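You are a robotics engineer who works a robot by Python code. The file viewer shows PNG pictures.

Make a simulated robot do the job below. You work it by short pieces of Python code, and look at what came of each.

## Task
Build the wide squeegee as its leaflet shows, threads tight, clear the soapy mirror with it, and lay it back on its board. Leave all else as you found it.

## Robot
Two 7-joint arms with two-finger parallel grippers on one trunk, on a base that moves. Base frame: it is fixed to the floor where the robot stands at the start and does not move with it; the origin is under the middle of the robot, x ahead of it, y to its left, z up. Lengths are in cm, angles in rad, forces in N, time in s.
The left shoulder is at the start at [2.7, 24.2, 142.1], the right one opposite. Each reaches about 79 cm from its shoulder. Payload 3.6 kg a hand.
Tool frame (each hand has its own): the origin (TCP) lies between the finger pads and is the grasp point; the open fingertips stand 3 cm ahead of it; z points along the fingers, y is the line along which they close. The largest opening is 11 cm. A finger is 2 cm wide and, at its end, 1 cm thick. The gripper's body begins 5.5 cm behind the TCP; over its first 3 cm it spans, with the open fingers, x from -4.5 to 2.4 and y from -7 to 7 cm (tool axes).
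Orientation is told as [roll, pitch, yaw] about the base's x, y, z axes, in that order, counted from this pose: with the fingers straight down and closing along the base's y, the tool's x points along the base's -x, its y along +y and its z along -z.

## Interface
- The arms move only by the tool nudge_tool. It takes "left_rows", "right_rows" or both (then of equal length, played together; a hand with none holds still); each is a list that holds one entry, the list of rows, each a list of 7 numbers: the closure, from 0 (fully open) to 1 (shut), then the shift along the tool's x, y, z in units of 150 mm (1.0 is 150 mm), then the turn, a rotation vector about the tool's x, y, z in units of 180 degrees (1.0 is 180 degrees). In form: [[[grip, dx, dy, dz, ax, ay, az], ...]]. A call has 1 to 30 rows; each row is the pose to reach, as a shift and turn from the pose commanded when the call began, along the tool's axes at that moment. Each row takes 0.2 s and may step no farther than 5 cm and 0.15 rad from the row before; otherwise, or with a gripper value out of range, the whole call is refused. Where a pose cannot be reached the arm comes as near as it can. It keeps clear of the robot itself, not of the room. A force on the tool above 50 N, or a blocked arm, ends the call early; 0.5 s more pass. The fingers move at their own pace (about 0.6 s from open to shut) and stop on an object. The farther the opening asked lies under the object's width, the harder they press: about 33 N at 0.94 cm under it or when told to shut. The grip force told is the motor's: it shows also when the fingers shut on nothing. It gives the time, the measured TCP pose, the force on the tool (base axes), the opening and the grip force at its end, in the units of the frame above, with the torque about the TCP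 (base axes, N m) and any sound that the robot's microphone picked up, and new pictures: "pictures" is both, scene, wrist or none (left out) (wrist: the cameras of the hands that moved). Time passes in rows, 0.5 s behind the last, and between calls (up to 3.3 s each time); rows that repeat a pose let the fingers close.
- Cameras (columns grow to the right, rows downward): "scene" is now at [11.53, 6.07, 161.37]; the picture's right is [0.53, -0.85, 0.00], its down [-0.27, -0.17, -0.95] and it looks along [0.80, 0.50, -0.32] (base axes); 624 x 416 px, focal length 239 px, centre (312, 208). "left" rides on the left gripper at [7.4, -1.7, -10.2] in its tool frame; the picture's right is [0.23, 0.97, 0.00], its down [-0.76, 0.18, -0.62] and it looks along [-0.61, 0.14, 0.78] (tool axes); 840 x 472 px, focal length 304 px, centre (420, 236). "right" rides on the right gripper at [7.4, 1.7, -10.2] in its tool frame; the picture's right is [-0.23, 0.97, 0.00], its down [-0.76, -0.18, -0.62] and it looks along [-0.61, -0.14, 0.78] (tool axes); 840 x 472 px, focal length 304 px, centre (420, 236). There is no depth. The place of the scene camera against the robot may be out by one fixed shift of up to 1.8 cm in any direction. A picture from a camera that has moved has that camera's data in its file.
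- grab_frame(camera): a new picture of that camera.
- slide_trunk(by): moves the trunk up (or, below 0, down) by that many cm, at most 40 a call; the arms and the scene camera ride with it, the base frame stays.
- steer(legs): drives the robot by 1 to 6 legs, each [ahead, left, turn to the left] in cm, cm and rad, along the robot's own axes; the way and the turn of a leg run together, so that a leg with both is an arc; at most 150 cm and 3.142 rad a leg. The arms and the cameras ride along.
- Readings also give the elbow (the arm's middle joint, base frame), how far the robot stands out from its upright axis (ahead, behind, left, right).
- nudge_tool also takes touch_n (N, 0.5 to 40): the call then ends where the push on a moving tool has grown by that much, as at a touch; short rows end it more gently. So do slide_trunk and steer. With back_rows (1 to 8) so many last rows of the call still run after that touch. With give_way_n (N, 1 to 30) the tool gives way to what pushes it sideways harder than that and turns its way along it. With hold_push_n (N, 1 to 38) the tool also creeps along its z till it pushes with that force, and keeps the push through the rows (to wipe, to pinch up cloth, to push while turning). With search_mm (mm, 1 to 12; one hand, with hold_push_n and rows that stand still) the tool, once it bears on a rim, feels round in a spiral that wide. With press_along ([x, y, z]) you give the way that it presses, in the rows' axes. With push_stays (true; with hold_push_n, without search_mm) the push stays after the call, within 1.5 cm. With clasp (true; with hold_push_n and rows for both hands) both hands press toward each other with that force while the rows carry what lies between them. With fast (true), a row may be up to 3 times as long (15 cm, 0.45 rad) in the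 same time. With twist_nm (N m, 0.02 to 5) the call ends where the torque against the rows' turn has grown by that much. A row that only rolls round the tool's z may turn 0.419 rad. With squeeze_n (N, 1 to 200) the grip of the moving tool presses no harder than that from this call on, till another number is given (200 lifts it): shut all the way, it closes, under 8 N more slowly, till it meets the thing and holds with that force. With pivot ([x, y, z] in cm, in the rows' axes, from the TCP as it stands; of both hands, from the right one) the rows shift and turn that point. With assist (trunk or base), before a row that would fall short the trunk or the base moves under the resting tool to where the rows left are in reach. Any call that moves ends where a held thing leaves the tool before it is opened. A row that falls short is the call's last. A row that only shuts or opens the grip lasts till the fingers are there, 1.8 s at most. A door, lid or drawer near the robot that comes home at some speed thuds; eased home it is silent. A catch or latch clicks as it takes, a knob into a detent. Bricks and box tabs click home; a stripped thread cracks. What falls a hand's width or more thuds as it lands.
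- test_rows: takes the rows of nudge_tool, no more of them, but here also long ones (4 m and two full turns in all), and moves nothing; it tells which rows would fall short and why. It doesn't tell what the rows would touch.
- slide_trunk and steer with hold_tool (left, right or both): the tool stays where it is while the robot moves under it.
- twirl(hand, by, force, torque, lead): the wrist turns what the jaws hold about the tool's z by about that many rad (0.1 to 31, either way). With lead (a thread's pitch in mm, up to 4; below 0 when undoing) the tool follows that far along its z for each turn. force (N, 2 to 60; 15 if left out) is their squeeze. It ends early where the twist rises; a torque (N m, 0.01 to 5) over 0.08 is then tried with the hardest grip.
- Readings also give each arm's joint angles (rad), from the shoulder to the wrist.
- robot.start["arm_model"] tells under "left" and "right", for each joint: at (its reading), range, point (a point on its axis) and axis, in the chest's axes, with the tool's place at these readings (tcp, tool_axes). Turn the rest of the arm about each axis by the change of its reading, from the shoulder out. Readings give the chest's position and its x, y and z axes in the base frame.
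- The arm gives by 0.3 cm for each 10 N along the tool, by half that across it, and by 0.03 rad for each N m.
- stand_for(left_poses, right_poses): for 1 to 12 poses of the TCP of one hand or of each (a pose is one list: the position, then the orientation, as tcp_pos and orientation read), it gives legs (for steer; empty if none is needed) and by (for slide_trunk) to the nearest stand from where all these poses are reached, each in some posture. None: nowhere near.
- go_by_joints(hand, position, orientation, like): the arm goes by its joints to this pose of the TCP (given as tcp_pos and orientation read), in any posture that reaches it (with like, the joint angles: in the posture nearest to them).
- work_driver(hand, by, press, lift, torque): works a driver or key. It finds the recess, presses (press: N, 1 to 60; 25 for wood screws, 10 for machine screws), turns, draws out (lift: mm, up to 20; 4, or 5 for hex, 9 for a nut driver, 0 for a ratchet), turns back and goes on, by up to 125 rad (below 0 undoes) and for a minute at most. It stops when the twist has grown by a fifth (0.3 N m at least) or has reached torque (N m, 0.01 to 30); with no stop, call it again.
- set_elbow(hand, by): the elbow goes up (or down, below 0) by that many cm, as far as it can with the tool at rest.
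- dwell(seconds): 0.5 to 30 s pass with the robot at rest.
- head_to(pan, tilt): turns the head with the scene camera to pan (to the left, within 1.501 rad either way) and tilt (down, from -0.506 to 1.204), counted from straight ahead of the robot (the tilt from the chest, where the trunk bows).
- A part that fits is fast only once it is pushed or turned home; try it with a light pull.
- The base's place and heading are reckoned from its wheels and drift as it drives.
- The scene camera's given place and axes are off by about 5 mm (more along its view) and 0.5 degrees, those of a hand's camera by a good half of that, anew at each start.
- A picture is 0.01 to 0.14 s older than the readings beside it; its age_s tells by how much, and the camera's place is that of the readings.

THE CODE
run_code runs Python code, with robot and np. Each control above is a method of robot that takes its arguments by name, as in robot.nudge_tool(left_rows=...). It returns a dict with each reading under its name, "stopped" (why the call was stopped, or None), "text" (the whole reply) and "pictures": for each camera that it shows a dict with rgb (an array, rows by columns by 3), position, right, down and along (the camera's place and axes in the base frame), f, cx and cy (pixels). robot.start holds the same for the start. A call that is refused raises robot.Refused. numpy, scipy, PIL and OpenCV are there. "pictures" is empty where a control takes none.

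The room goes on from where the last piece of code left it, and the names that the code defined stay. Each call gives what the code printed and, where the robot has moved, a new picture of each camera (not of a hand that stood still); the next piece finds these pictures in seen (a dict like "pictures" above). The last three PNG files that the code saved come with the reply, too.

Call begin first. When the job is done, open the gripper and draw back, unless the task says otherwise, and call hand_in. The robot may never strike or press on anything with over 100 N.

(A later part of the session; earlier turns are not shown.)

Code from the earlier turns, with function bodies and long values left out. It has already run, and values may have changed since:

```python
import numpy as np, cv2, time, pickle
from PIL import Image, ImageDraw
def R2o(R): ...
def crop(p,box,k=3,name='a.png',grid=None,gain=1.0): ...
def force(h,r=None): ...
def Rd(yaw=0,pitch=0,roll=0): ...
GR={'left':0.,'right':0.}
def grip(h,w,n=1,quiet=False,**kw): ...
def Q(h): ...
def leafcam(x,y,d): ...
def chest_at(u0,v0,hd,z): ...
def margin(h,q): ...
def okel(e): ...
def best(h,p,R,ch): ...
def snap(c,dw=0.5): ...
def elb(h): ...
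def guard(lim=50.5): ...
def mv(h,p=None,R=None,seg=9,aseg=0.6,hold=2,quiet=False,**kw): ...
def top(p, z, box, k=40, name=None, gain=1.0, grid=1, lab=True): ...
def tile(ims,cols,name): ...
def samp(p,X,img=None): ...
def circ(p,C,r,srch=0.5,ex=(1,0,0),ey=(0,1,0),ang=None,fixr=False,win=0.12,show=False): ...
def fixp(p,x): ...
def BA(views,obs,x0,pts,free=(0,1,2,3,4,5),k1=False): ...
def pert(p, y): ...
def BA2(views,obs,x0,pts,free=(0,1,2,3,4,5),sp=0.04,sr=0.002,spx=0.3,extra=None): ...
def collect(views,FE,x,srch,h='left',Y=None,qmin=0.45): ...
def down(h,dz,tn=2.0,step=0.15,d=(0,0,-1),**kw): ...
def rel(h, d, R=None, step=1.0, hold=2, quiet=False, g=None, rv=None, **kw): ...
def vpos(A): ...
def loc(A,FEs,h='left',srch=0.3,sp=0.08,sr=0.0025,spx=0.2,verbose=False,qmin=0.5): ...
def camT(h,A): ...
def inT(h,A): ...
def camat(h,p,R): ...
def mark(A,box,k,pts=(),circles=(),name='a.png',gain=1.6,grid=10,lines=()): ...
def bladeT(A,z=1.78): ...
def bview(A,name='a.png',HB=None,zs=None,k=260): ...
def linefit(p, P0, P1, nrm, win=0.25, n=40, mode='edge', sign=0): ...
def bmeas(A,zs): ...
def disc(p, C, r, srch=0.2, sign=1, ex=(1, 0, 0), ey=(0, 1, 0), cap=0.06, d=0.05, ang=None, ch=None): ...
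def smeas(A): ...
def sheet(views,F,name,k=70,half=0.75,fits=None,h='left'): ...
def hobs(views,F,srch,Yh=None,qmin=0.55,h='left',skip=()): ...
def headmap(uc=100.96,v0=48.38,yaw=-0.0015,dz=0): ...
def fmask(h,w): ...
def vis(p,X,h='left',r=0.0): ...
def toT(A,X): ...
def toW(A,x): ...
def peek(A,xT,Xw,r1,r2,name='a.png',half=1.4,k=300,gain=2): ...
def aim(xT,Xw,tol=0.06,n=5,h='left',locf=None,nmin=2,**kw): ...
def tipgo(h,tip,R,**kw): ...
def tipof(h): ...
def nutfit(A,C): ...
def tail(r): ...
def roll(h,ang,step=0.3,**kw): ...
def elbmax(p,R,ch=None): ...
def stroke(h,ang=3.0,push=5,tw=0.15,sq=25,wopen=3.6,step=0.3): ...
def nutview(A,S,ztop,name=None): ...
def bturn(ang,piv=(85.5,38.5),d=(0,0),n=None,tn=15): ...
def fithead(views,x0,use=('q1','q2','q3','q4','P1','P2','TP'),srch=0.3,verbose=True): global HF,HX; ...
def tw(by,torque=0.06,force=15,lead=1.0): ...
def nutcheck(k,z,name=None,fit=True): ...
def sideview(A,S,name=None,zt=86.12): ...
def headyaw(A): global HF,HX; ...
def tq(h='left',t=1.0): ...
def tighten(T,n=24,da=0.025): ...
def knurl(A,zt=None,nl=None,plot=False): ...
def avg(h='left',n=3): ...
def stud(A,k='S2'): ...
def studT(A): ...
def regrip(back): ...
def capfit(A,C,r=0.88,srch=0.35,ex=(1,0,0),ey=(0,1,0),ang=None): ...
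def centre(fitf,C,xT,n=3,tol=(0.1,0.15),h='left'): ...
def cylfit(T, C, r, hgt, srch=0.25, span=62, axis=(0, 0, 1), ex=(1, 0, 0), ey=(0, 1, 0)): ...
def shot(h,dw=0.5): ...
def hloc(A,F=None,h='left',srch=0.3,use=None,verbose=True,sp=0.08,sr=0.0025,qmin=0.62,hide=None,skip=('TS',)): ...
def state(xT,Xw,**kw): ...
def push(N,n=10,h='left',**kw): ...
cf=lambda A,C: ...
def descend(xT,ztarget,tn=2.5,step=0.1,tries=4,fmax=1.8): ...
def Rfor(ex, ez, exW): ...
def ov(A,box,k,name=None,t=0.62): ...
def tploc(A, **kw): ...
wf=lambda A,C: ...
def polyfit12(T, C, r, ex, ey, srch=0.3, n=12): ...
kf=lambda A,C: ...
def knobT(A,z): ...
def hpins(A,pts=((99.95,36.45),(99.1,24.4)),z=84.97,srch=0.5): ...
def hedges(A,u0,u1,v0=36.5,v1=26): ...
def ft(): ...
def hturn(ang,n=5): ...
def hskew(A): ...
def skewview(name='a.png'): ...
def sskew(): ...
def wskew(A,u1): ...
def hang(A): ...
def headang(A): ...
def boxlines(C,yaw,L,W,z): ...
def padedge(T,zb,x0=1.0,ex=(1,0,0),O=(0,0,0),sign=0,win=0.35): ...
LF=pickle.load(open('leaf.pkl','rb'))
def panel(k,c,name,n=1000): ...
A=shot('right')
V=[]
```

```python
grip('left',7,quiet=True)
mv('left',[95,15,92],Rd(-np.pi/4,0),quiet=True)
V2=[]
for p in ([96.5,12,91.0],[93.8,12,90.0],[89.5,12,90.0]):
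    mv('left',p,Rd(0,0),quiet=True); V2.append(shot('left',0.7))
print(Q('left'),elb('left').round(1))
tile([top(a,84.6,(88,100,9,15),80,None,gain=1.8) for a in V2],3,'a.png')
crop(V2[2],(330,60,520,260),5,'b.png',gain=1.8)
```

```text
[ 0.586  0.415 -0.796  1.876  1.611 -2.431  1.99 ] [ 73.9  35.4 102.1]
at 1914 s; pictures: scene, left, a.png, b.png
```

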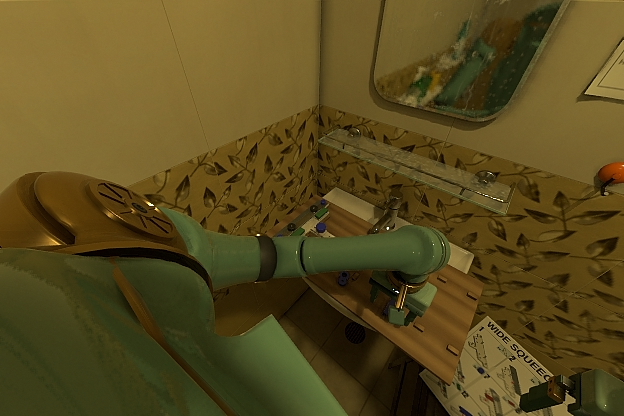

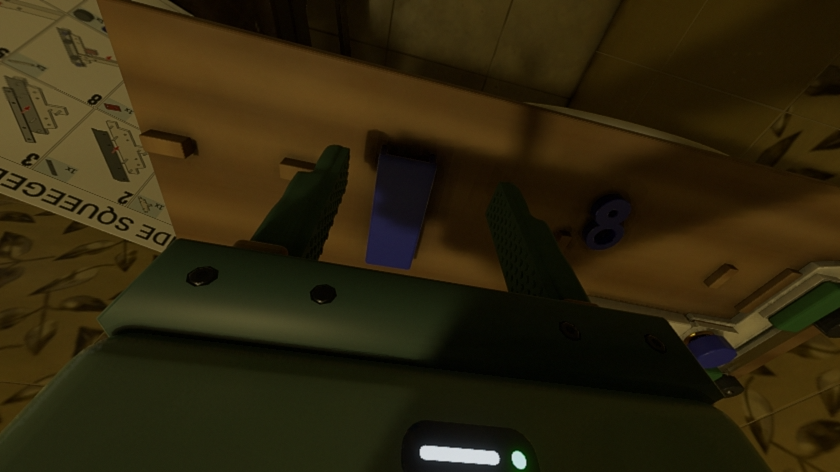

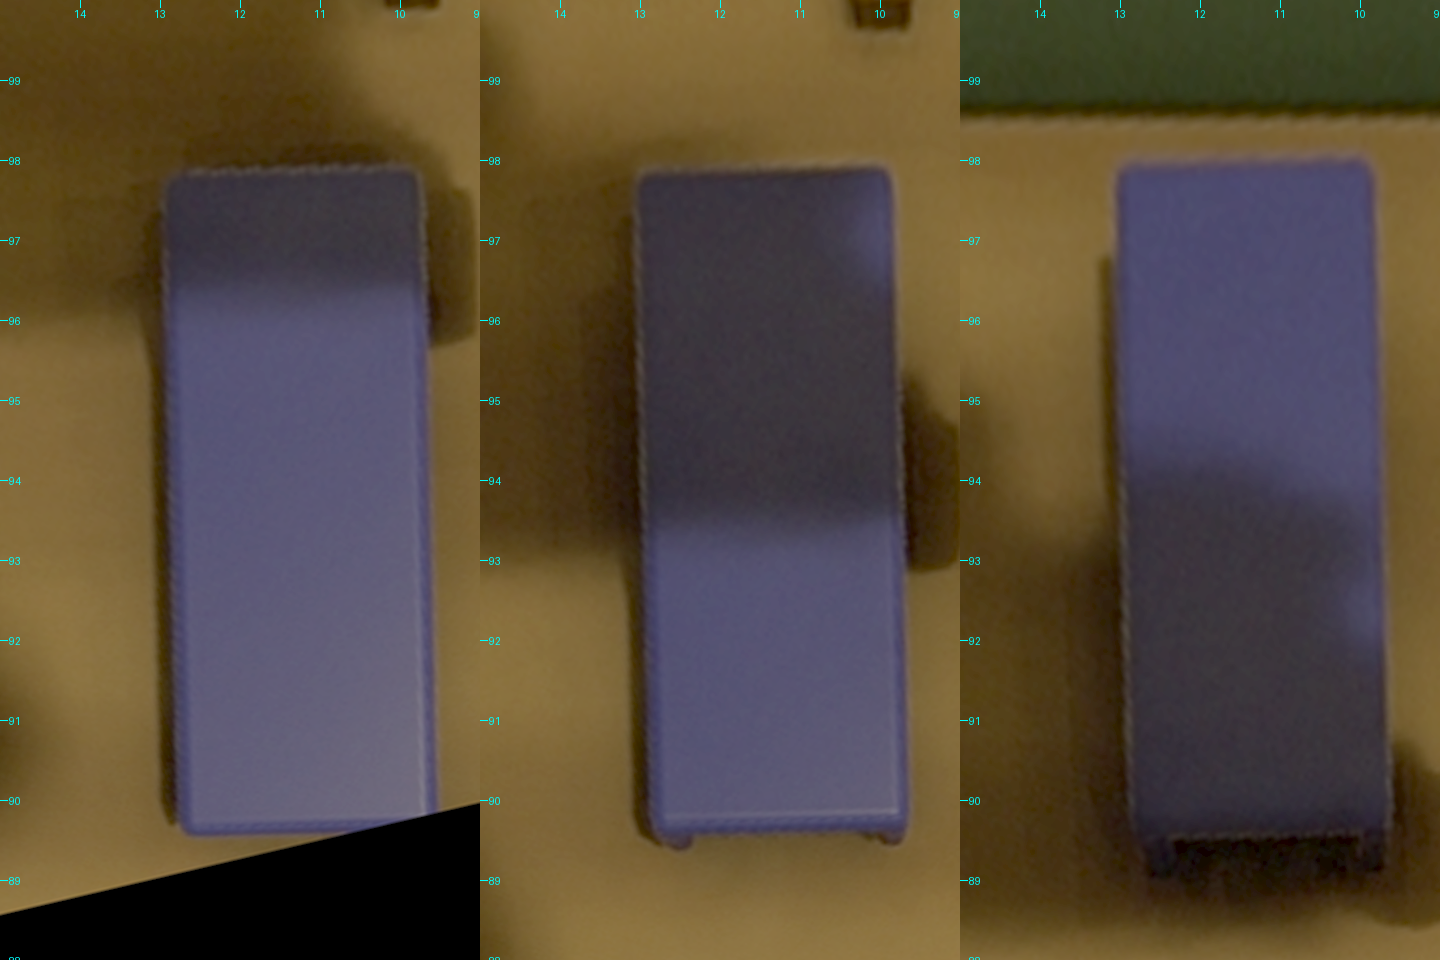

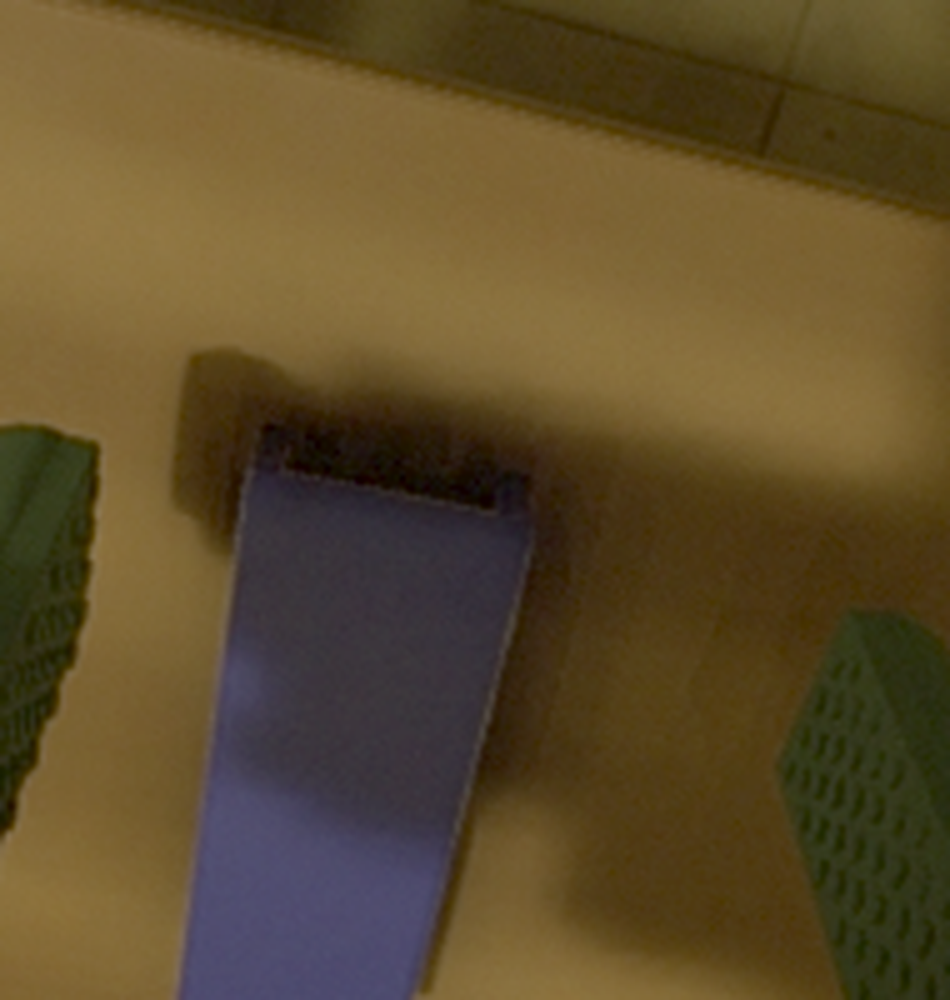

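```python
def coverfit(A,C,yaw,z=84.6):
    ex=np.array([np.cos(yaw),np.sin(yaw),0]); ey=np.array([-np.sin(yaw),np.cos(yaw),0]); C=np.r_[C[:2],z]
    xl,ql=linefit(A,C+1.6*ey-3.3*ex,C+1.6*ey+3.3*ex,ey,win=0.3); xr,qr=linefit(A,C-1.6*ey-3.3*ex,C-1.6*ey+3.3*ex,ey,win=0.3)
    xf,qf=linefit(A,C+4.12*ex-1.1*ey,C+4.12*ex+1.1*ey,ex,win=0.3); xn,qn=linefit(A,C-4.12*ex-0.9*ey,C-4.12*ex+0.9*ey,ex,win=0.3)
    print('  cover',xl.round(2),ql,xr.round(2),qr,xf.round(2),qf,xn.round(2),qn)
    return C+ey*(xl.mean()+xr.mean())/2+ex*(xf.mean()+xn.mean())/2, yaw+((xl[1]-xl[0])+(xr[1]-xr[0]))/2/6.6
Cc,yc=coverfit(V2[1],[93.78,11.36],0.027); print(Cc,yc)
grip('left',4.8,quiet=True)
mv('left',[Cc[0],Cc[1],88.2],Rd(yc,0),quiet=True)
A=shot('left'); Cc,yc=coverfit(A,Cc,yc); print(Cc,yc,A['tp'],R2o(A['tR']))
e=Cc-A['tp']; rel('left',[e[0],e[1]-0.08,0],rv=[0,0,yc-R2o(A['tR'])[2]],quiet=True)
r=down('left',2.0,tn=3,step=0.25)
if not r['stopped']: r=down('left',0.6,tn=2.5,step=0.1)
A=shot('left'); print(A['tp']); top(A,84.6,(88,100,8,15),80,'a.png',gain=1.8)
```

```text
cover [0.03 0.04] 1.0 [-0.08 -0.02] 0.675 [-0.02 -0.04] 1.0 [-0.08 -0.07] 1.0
[93.73  11.351 84.6  ] 0.03254700750111749
  cover [0.04 0.02] 1.0 [-0.03 -0.12] 0.975 [-0.    0.01] 1.0 [-0.07 -0.05] 1.0
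[93.704 11.331 84.6  ] 0.023995901913201785 [93.601 11.382 88.261] [ 0.001 -0.     0.035]
t=1919.0 stop=None
  left: p=[93.82 11.33 86.3 ] o=[0.002 0.001 0.028] F=[ 1.  -0.9  0.2] M=[ 0.   -0.02 -0.01] w=4.79 ff=0.1 el=[ 75.  33. 102.]
t=1921.0 stop=stopped in row 6 (left hand): the force on the tool changed by as much as was asked; the commanded pose now lies on the row's line, as far along as the tool got
  left: p=[93.73 11.13 85.94] o=[0.    0.001 0.028] F=[-0.6  0.   1.6] M=[ 0.02  0.03 -0.01] w=4.79 ff=0.1 el=[ 75.  33. 101.]
[93.78  11.163 85.902]
at 1921 s; pictures: scene, left, a.png
```

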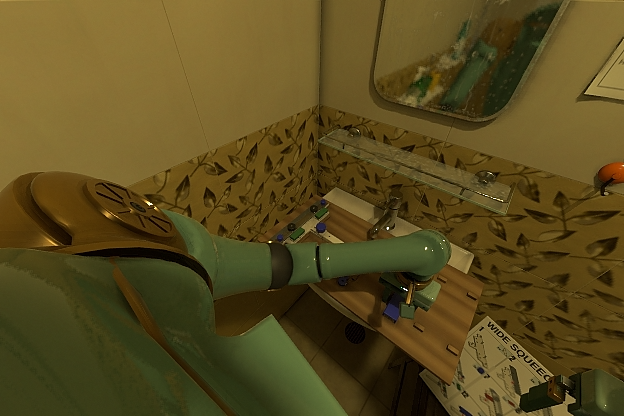

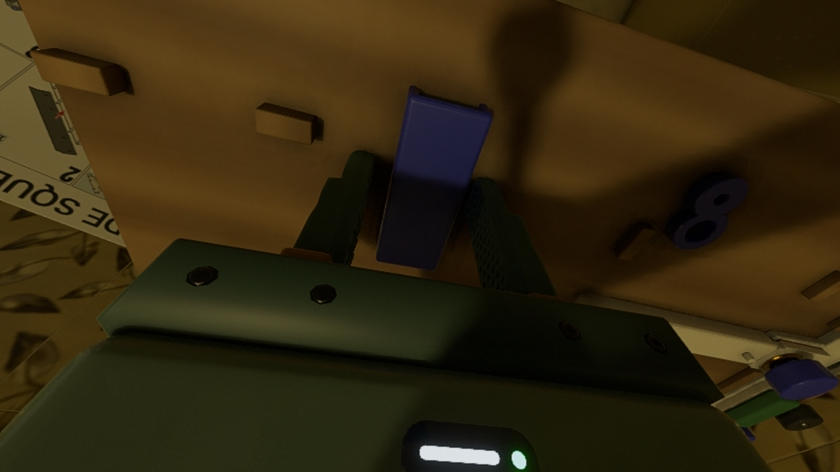

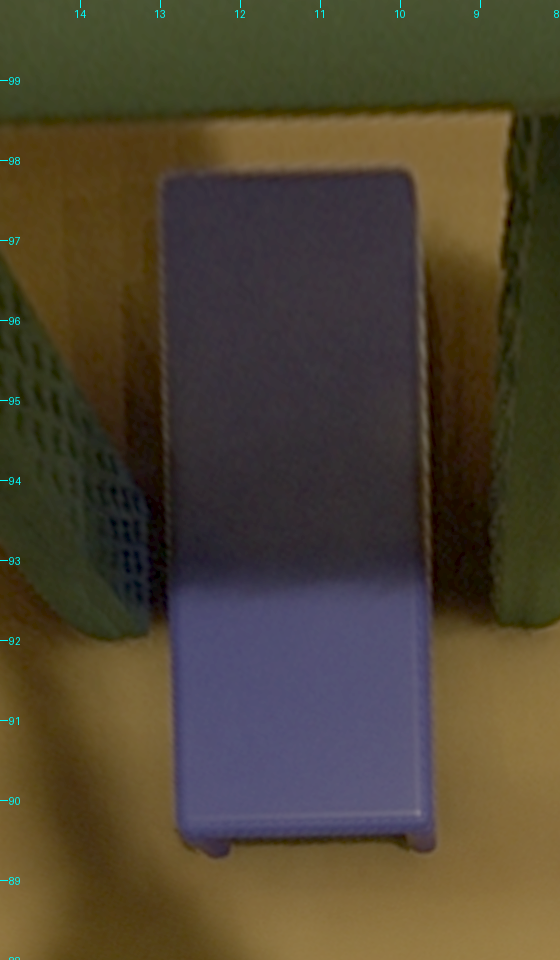

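```python
rel('left',[0,0.07,0.25],quiet=True)
grip('left',0,n=8,squeeze_n=18)
Ac=shot('left'); Cc,yc=coverfit(Ac,Cc,yc); xC=toT(Ac,Cc); print('top centre in tool',xC,'yaw in tool',yc-R2o(Ac['tR'])[2],Ac['tp'],R2o(Ac['tR']))
rel('left',[0,0,4.0],quiet=True)
A=shot('left'); T=inT('left',A)
def covT(T,xC):
    C=np.array(xC,float); ex=np.array([1.,0,0]); ey=np.array([0,1.,0])
    xl,ql=linefit(T,C+1.6*ey-3.3*ex,C+1.6*ey+3.3*ex,ey,win=0.2); xr,qr=linefit(T,C-1.6*ey-3.3*ex,C-1.6*ey+3.3*ex,ey,win=0.2)
    xf,qf=linefit(T,C+4.12*ex-0.9*ey,C+4.12*ex+0.9*ey,ex,win=0.3); xn,qn=linefit(T,C-4.12*ex-1.1*ey,C-4.12*ex+1.1*ey,ex,win=0.3)
    print('  coverT',xl.round(3),ql,xr.round(3),qr,xf.round(2),qf,xn.round(2),qn)
    return C+ey*(xl.mean()+xr.mean())/2+ex*(xf.mean()+xn.mean())/2, ((xl[1]-xl[0])+(xr[1]-xr[0]))/2/6.6
print(covT(T,xC)); print(covT(inT('left',Ac),xC))
crop(A,(330,60,520,290),4,'a.png',gain=1.8)
```

```text
t=1924.9 stop=None
  left: p=[93.78 11.36 86.15] o=[ 0.    -0.001  0.028] F=[ 0.9 -0.2  0.8] M=[-0.01  0.    0.02] w=3.23 ff=16.0 el=[ 75.  33. 102.]
  cover [-0.04  0.05] 0.85 [-0.06  0.08] 0.85 [0.03 0.03] 1.0 [-0.02 -0.03] 1.0
top centre in tool [0.061 0.062 1.518] yaw in tool 0.015499196054343481 [93.766 11.28  86.118] [-0.    -0.001  0.026]
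  coverT [-0.056 -0.022] 0.825 [ 0.064 -0.069] 0.775 [0.03 0.02] 0.95 [-0.02 -0.02] 1.0
(array([0.066, 0.041, 1.518]), np.float64(-0.007550151182791931))
  coverT [ 0.034 -0.035] 0.875 [ 0.067 -0.065] 0.85 [0.03 0.03] 1.0 [-0.02 -0.02] 1.0
(array([0.063, 0.062, 1.518]), np.float64(-0.015270392643997219))
at 1927 s; pictures: scene, left, a.png
```

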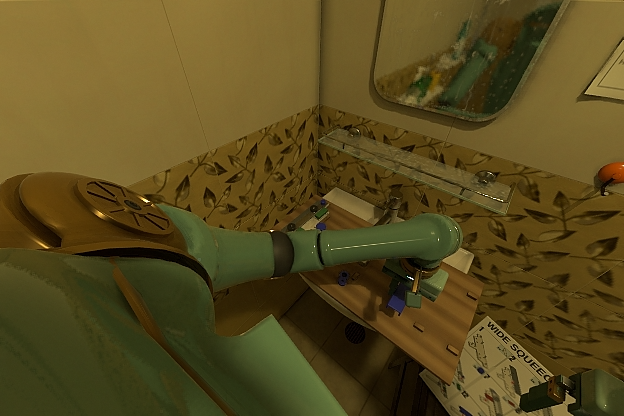

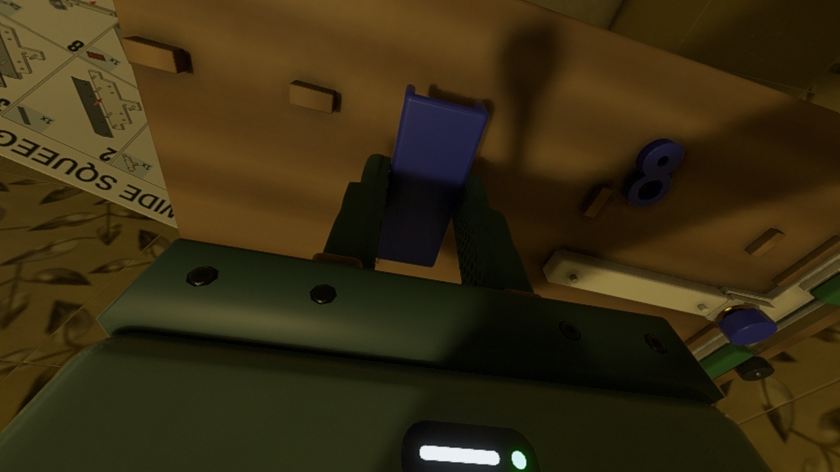

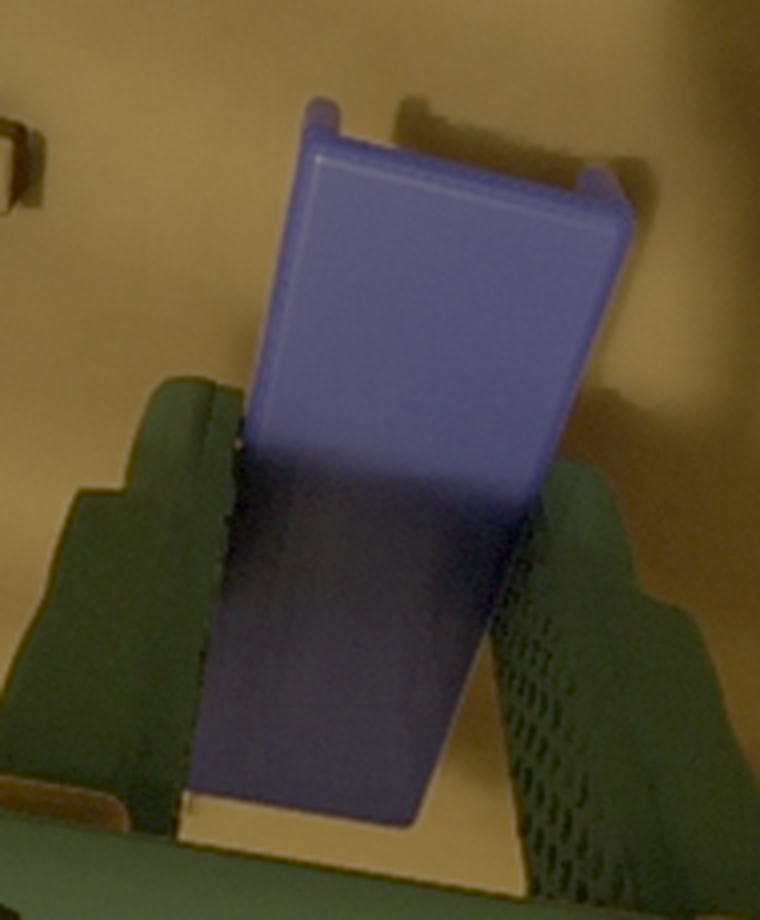

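```python
xC=np.array([0.06,0.06,3.22])
hy=-0.026; Hc=np.array([100.035,30.53,84.46])
Rc_=Rd(-np.pi/2+hy,0)
mv('left',[94,14,92],None,quiet=True)
mv('left',[99,27,92],Rc_,quiet=True,aseg=0.5)
mv('left',Hc+np.array([0,0,2.6])-Rc_@xC,Rc_)
def hline(A,v0,v1,Hc=Hc,hy=hy,z=84.36,win=0.2):
    ex=np.array([np.cos(hy),np.sin(hy),0]); ey=np.array([-np.sin(hy),np.cos(hy),0]); C=np.r_[Hc[:2],z]; out=[]
    for s in(1,-1):
        x,q=linefit(A,C+s*1.15*ex+v0*ey,C+s*1.15*ex+v1*ey,ex,win=win,sign=-s); out.append(x); print('   edge',s,x.round(3),q)
    return (out[0]+out[1])/2
for a,(v0,v1) in zip(V,[(-6,5),(-6,3),(-6,-1.5)]): print(hline(a,v0,v1))
A=shot('left',0.7); print(A['tp'],R2o(A['tR'])); print(hline(A,4.3,7.3))
top(A,84.46,(96,104,26,42),80,'a.png',gain=1.6)
```

```text
t=1934.1 stop=None
  left: p=[100.07  30.61  90.25] o=[ 0.001  0.001 -1.597] F=[ 0.3 -0.  -0.4] M=[-0.02 -0.03  0.  ] w=3.23 ff=15.6 el=[ 74.  41. 104.]
   edge 1 [0.021 0.029] 1.0
   edge -1 [-0.049 -0.045] 1.0
[-0.014 -0.008]
   edge 1 [0.034 0.087] 1.0
   edge -1 [ 0.007 -0.065] 0.8
[0.02  0.011]
   edge 1 [0.003 0.018] 1.0
   edge -1 [-0.124 -0.136] 0.7
[-0.06  -0.059]
[100.013  30.611  90.278] [ 0.001  0.001 -1.598]
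   edge 1 [-0.004  0.   ] 1.0
   edge -1 [-0.142 -0.135] 0.875
[-0.073 -0.068]
at 1935 s; pictures: scene, left, a.png
```

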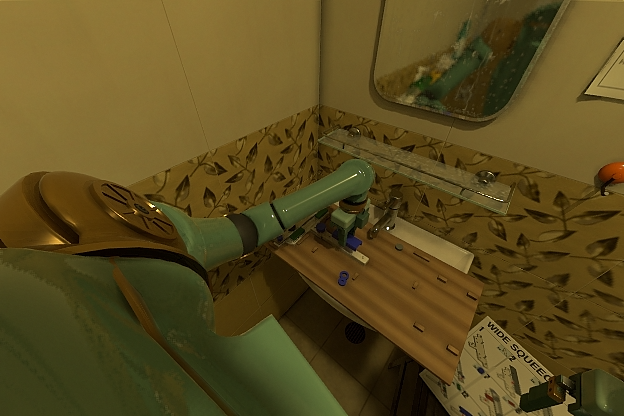

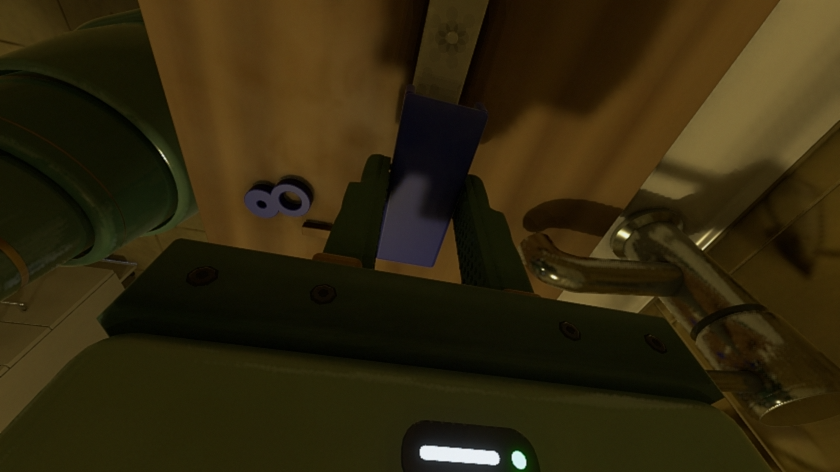

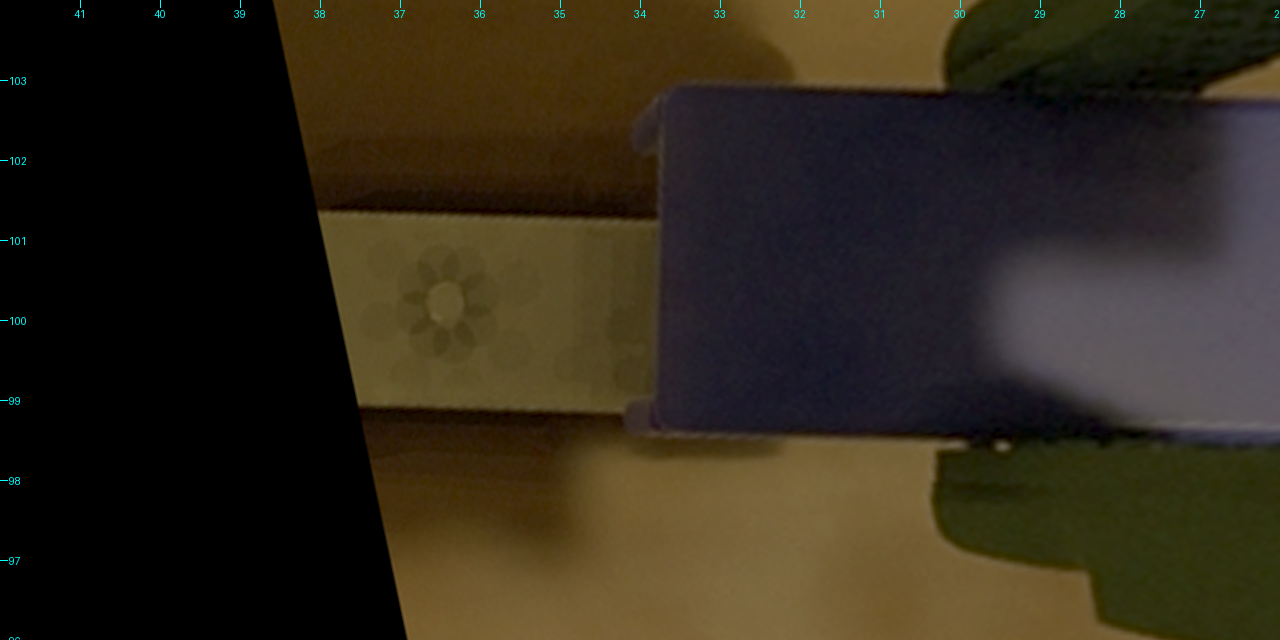

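```python
def handloc(A,v0=4.6,v1=7.0):
    ex=np.array([np.cos(hy),np.sin(hy),0]); ey=np.array([-np.sin(hy),np.cos(hy),0]); C=np.r_[Hc[:2],84.36]
    x,q=linefit(A,C+1.18*ex+v0*ey,C+1.18*ex+v1*ey,ex,win=0.25,sign=-1)
    f=disc(A,np.r_[(C+6.0*ey)[:2],85.05],0.225,0.25,cap=0.02,d=0.06)
    dp=f['C']-C-6*ey
    print('   edge',x.round(3),q,'pin',round(dp@ex,3),round(dp@ey,3),round(f['q'],2))
    return Hc+ex*(x.mean()*0.6+0.4*(dp@ex))+ey*(dp@ey)
rel('left',[0,0,-2.2],quiet=True)
for i in range(3):
    A=shot('left',0.7); H=handloc(A); e=H+np.array([0,0,0.35])-toW(A,xC); print('err',e.round(3),R2o(A['tR']))
    if np.abs(e[:2]).max()<0.035: break
    rel('left',e*0.9,quiet=True)
top(A,84.46,(96,104,26,42),80,'a.png',gain=1.6)
```

```text
edge [-0.046 -0.041] 1.0 pin -0.046 -0.141 1.0
err [-0.025 -0.284  0.043] [-0.001  0.    -1.598]
   edge [0.001 0.003] 1.0 pin 0.001 -0.045 1.0
err [-0.007  0.015 -0.062] [ 0.     0.001 -1.597]
at 1938 s; pictures: scene, left, a.png
```

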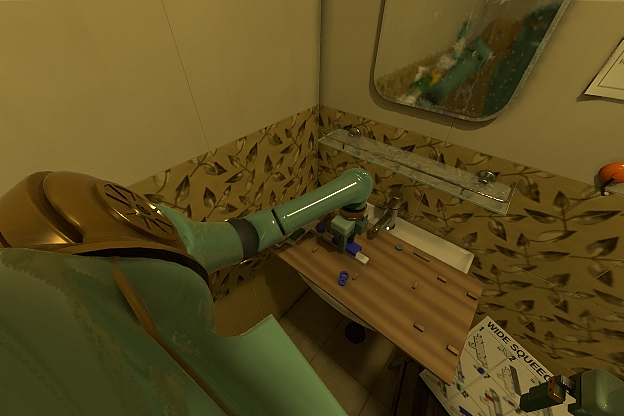

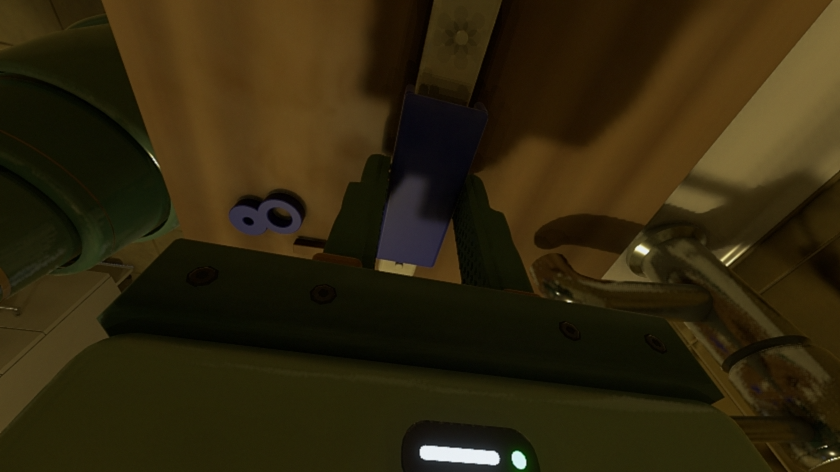

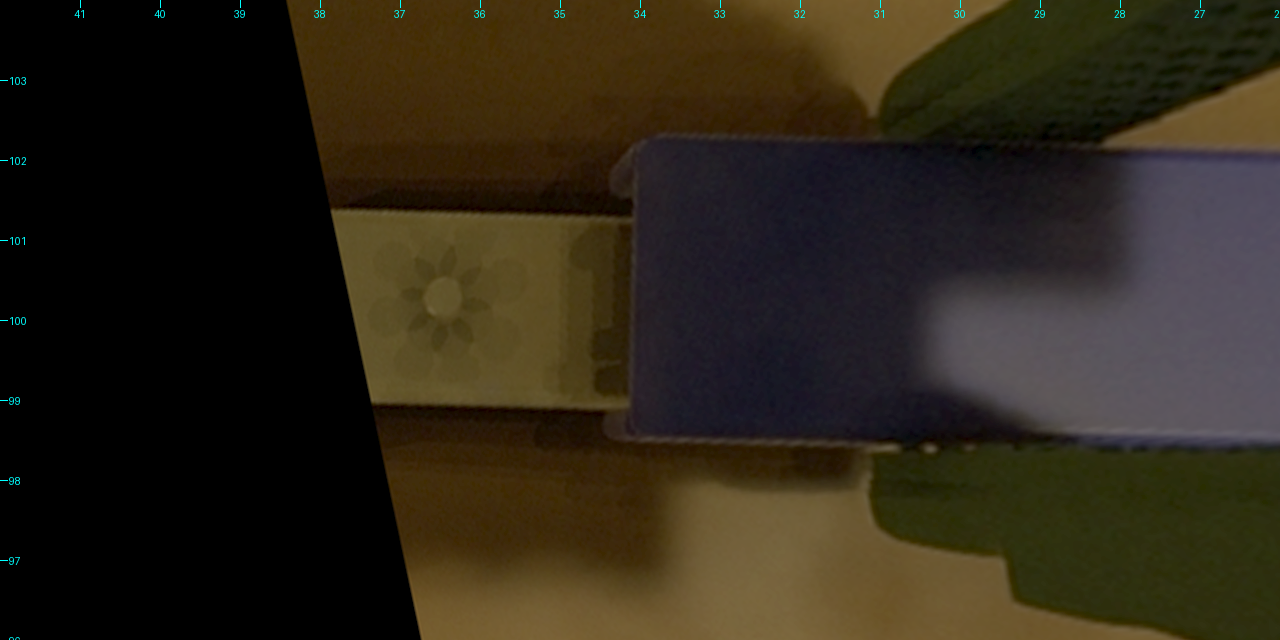

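```python
descend(xC,82.95,tn=3.0,tries=5)
A=shot('left',0.7); H=handloc(A); print('at',(toW(A,xC)-H).round(3),force('left').round(1))
crop(A,(330,0,530,290),3.5,'a.png',gain=1.8)
```

```text
t=1942.3 stop=stopped in row 18 (left hand): the force on the tool changed by as much as was asked; the commanded pose now lies on the row's line, as far along as the tool got
  left: p=[99.97 30.31 86.64] o=[ 0.001 -0.001 -1.597] F=[-0.7  0.4  2.1] M=[-0.02  0.02 -0.01] w=3.23 ff=16.0 el=[ 73.  40. 103.]
   mean F [-0.3 -0.   1.8]
  part z 83.42
   edge [-0.029 -0.025] 1.0 pin -0.038 -0.081 1.0
at [ 0.006 -0.024 -1.068] [ 0.7 -0.8  2.2]
at 1944 s; pictures: scene, left, a.png
```

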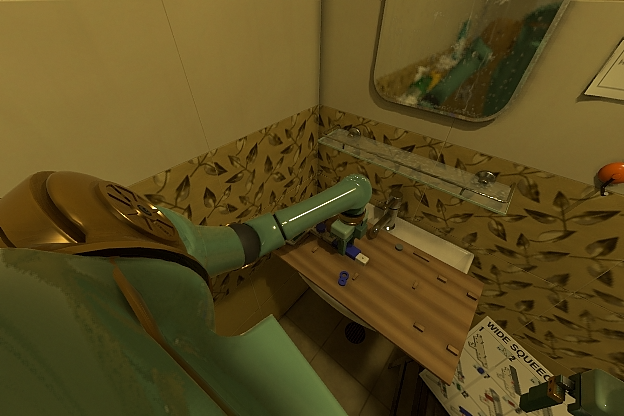

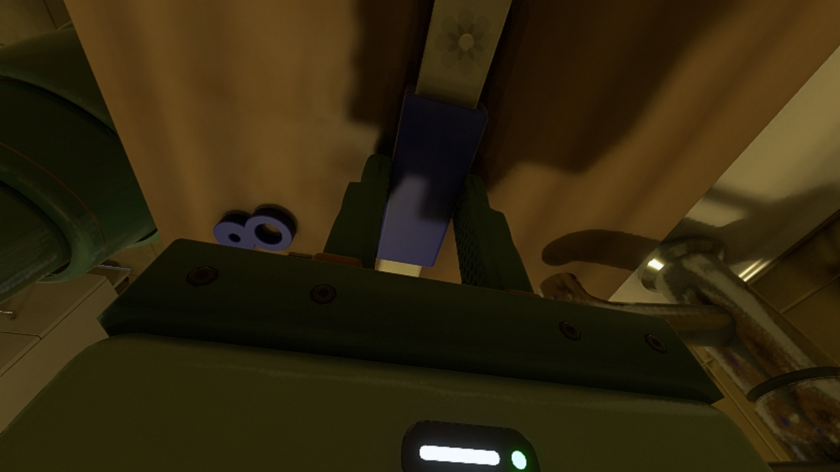

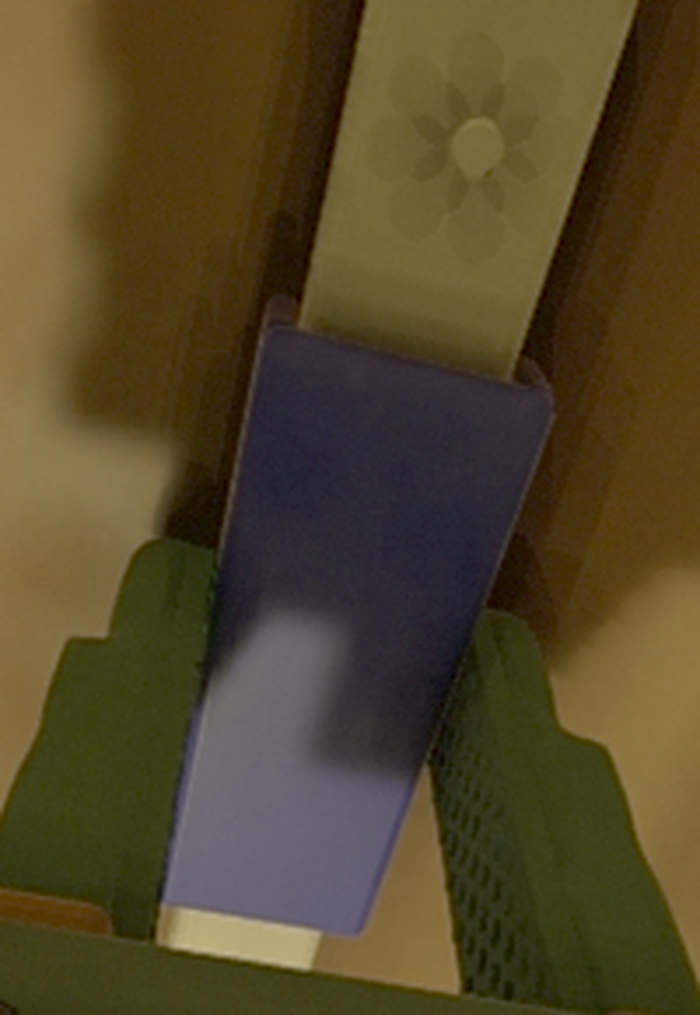

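```python
grip('left',0,n=3,squeeze_n=200)
r=push(15,12)
A=shot('left',0.7); H=handloc(A); print('at',(toW(A,xC)-H).round(3),force('left').round(1)); print(covT(inT('left',A),[0.06,0.06,1.52]))
crop(A,(330,0,530,290),3.5,'a.png',gain=1.8)
```

```text
t=1944.5 stop=None
  left: p=[99.86 30.4  86.42] o=[-0.001 -0.001 -1.597] F=[-0.5 -0.1  1.5] M=[-0.01 -0.03  0.02] w=3.21 ff=31.8 el=[ 73.  40. 103.]
t=1947.1 stop=None heard=snap
  left: p=[99.97 30.5  86.57] o=[ 0.002  0.002 -1.595] F=[-1.1  4.1 15.7] M=[-0.07  0.21 -0.01] w=3.21 ff=32.1 el=[ 73.  40. 103.]
  right: p=[ 84.98 -15.99  98.02] o=[-0.002  0.002 -0.   ] F=[ 0.1 -0.3  0.9] M=[ 0.02 -0.03  0.01] w=10.59 ff=0.1 el=[ 70. -41. 115.]
left joints allow a turn about the tool's z of: [2.443, -4.363] | heard: snap
   edge [-0.014 -0.015] 1.0 pin -0.016 -0.14 1.0
at [-0.013  0.204 -1.091] [-2.   4.6 15. ]
  coverT [-0.035  0.013] 0.75 [ 0.11  -0.108] 0.85 [ 0.02 -0.  ] 1.0 [-0.04 -0.04] 0.975
(array([0.044, 0.055, 1.52 ]), np.float64(-0.012869923011914607))
at 1948 s; pictures: scene, a.png
```

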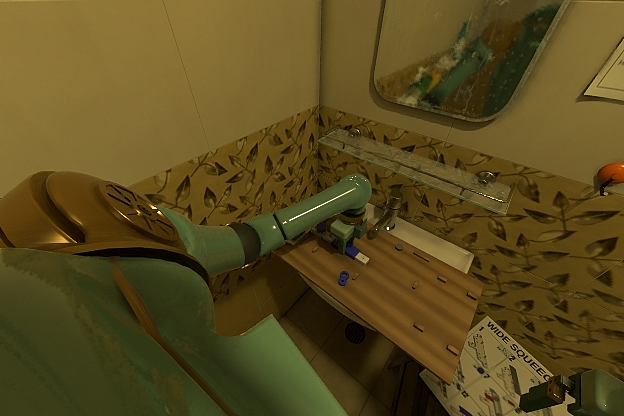

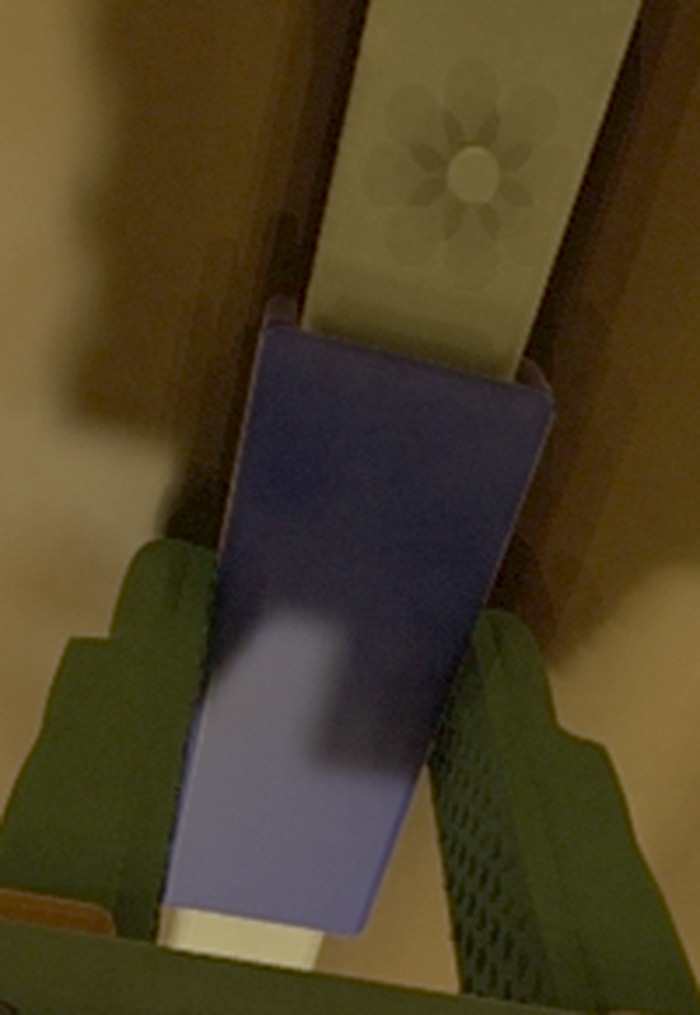

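```python
rel('left',[-0.02,0.05,0.42],quiet=True); print(force('left').round(1))
grip('left',5.0,quiet=True)
rel('left',[0,0,4.0],quiet=True)
grip('left',8.0,quiet=True)
Vc=shot('left',0.7)
mv('left',[91.5,25.5,90.0],Rd(-np.pi/2,0),quiet=True); E1=shot('left',0.7)
mv('left',[91.5,22.5,90.0],Rd(-np.pi/2,0),quiet=True); E2=shot('left',0.7)
top(Vc,85.05,(96,104,22,39),70,'a.png',gain=1.6)
tile([top(a,83.67,(88,96,22,29),100,None,gain=1.7) for a in(E1,E2)],2,'b.png')
```

```text
[-0.4  2.4  5.4]
at 1956 s; pictures: scene, left, a.png, b.png
```

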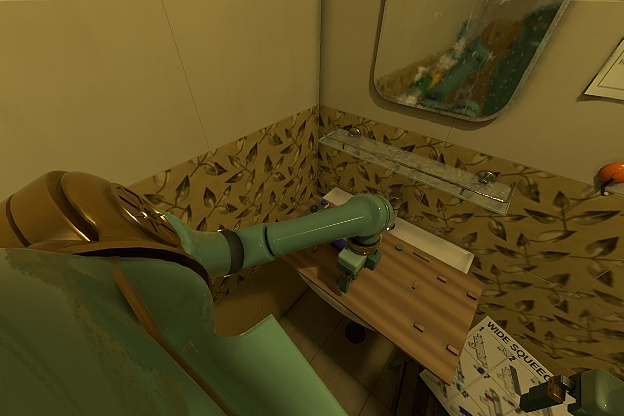

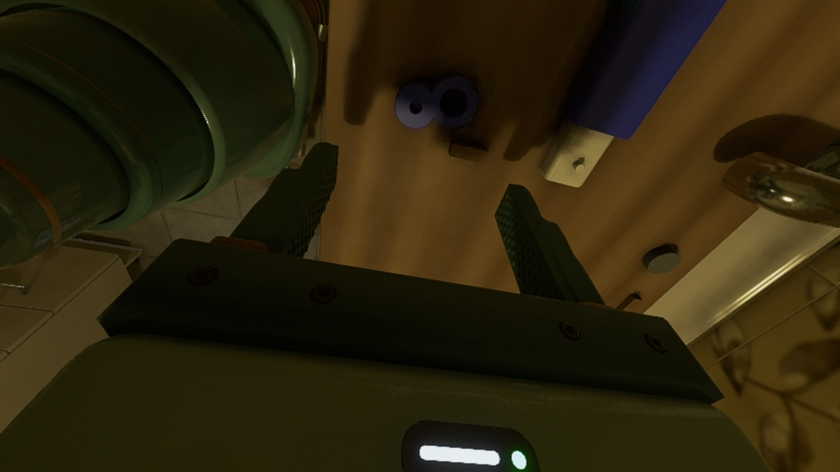

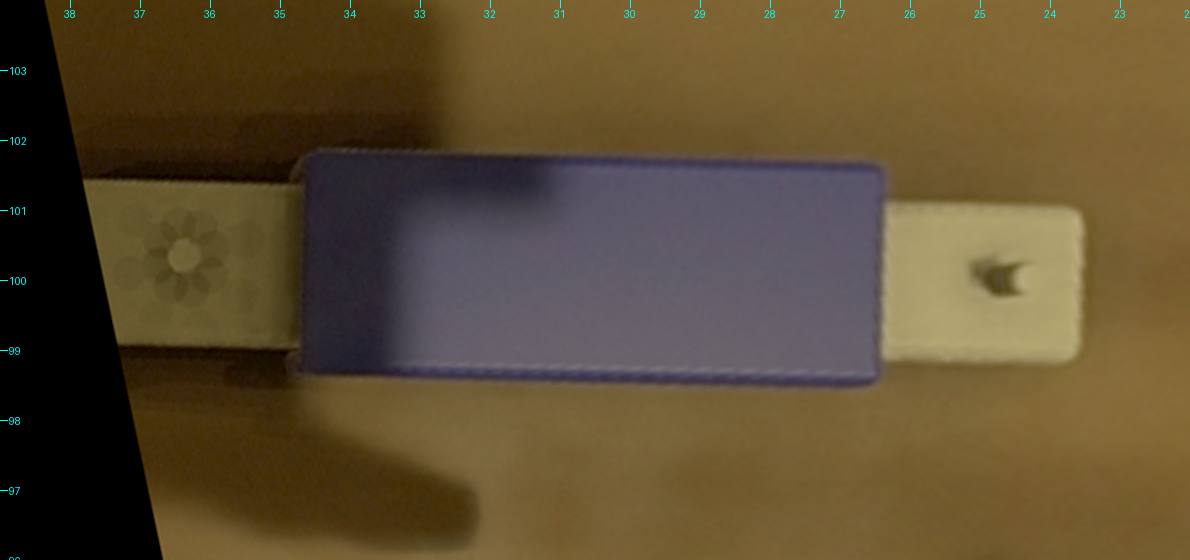

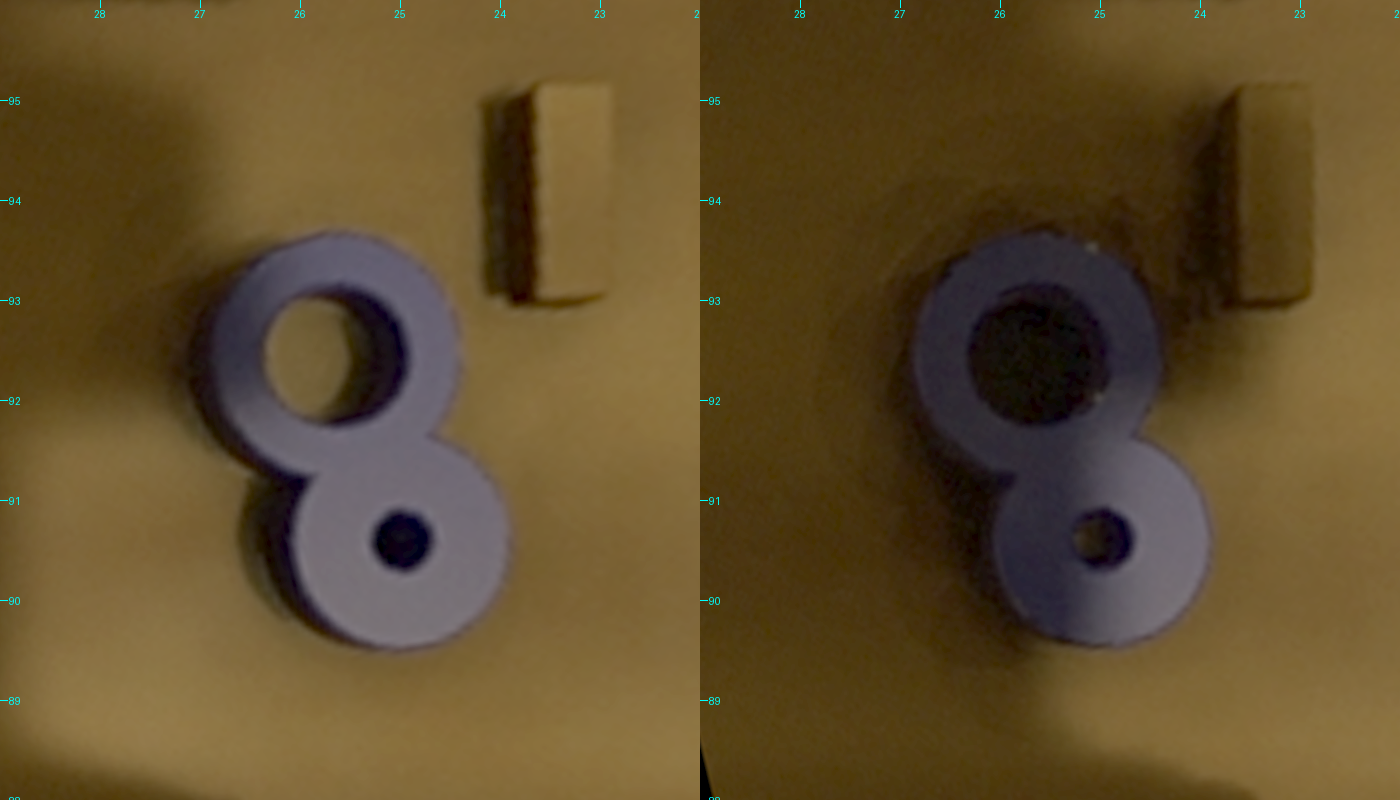

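```python
def eyefit(A,Cs,Cb,ex=(1,0,0),ey=(0,1,0)):
    s=disc(A,Cs,0.3,0.3,sign=-1,cap=0.05,d=0.07,ex=ex,ey=ey,ch=(0,0,1)); b=disc(A,np.array(Cb)+s['C']-np.array(Cs),0.7,0.3,sign=-1,cap=0.05,d=0.08,ex=ex,ey=ey,ch=(0,0,1))
    print('   eye',s['C'].round(3),round(s['q'],2),b['C'].round(3),round(b['q'],2),'dist',np.linalg.norm(b['C']-s['C']).round(3))
    return s['C'],b['C']
for a in (E1,E2): Cs,Cb=eyefit(a,[90.6,24.97,83.67],[92.45,25.62,83.67])
ye=float(np.arctan2(*(Cb-Cs)[1::-1])); print(ye)
grip('left',3.7,quiet=True)
mv('left',[Cs[0],Cs[1],90],Rd(ye,0),quiet=True,aseg=0.5)
mv('left',[Cs[0],Cs[1],87.6],Rd(ye,0),quiet=True)
for i in range(3):
    A=shot('left',0.6); Cs,Cb=eyefit(A,Cs,Cb); e=Cs-toW(A,[0,0.06,3.9]); print(e.round(2),R2o(A['tR']),elb('left').round())
    if np.abs(e[:2]).max()<0.07: break
    rel('left',[e[0],e[1],0],quiet=True)
top(A,83.67,(87,96,21,29),100,'a.png',gain=1.7)
```

```text
eye [90.585 24.98  83.67 ] 1.0 [92.455 25.525 83.67 ] 0.96 dist 1.948
   eye [90.625 24.905 83.67 ] 1.0 [92.43 25.61 83.67] 0.99 dist 1.938
0.372360893633099
   eye [90.59 25.15 83.67] 0.99 [92.5   25.825 83.67 ] 0.99 dist 2.026
[ 0.04  0.16 -0.1 ] [-0.001 -0.004  0.368] [ 69.  43. 102.]
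   eye [90.565 25.095 83.67 ] 0.99 [92.455 25.78  83.67 ] 0.99 dist 2.01
[-0.03 -0.02 -0.  ] [-0.    -0.005  0.367] [ 68.  43. 102.]
at 1965 s; pictures: scene, left, a.png
```

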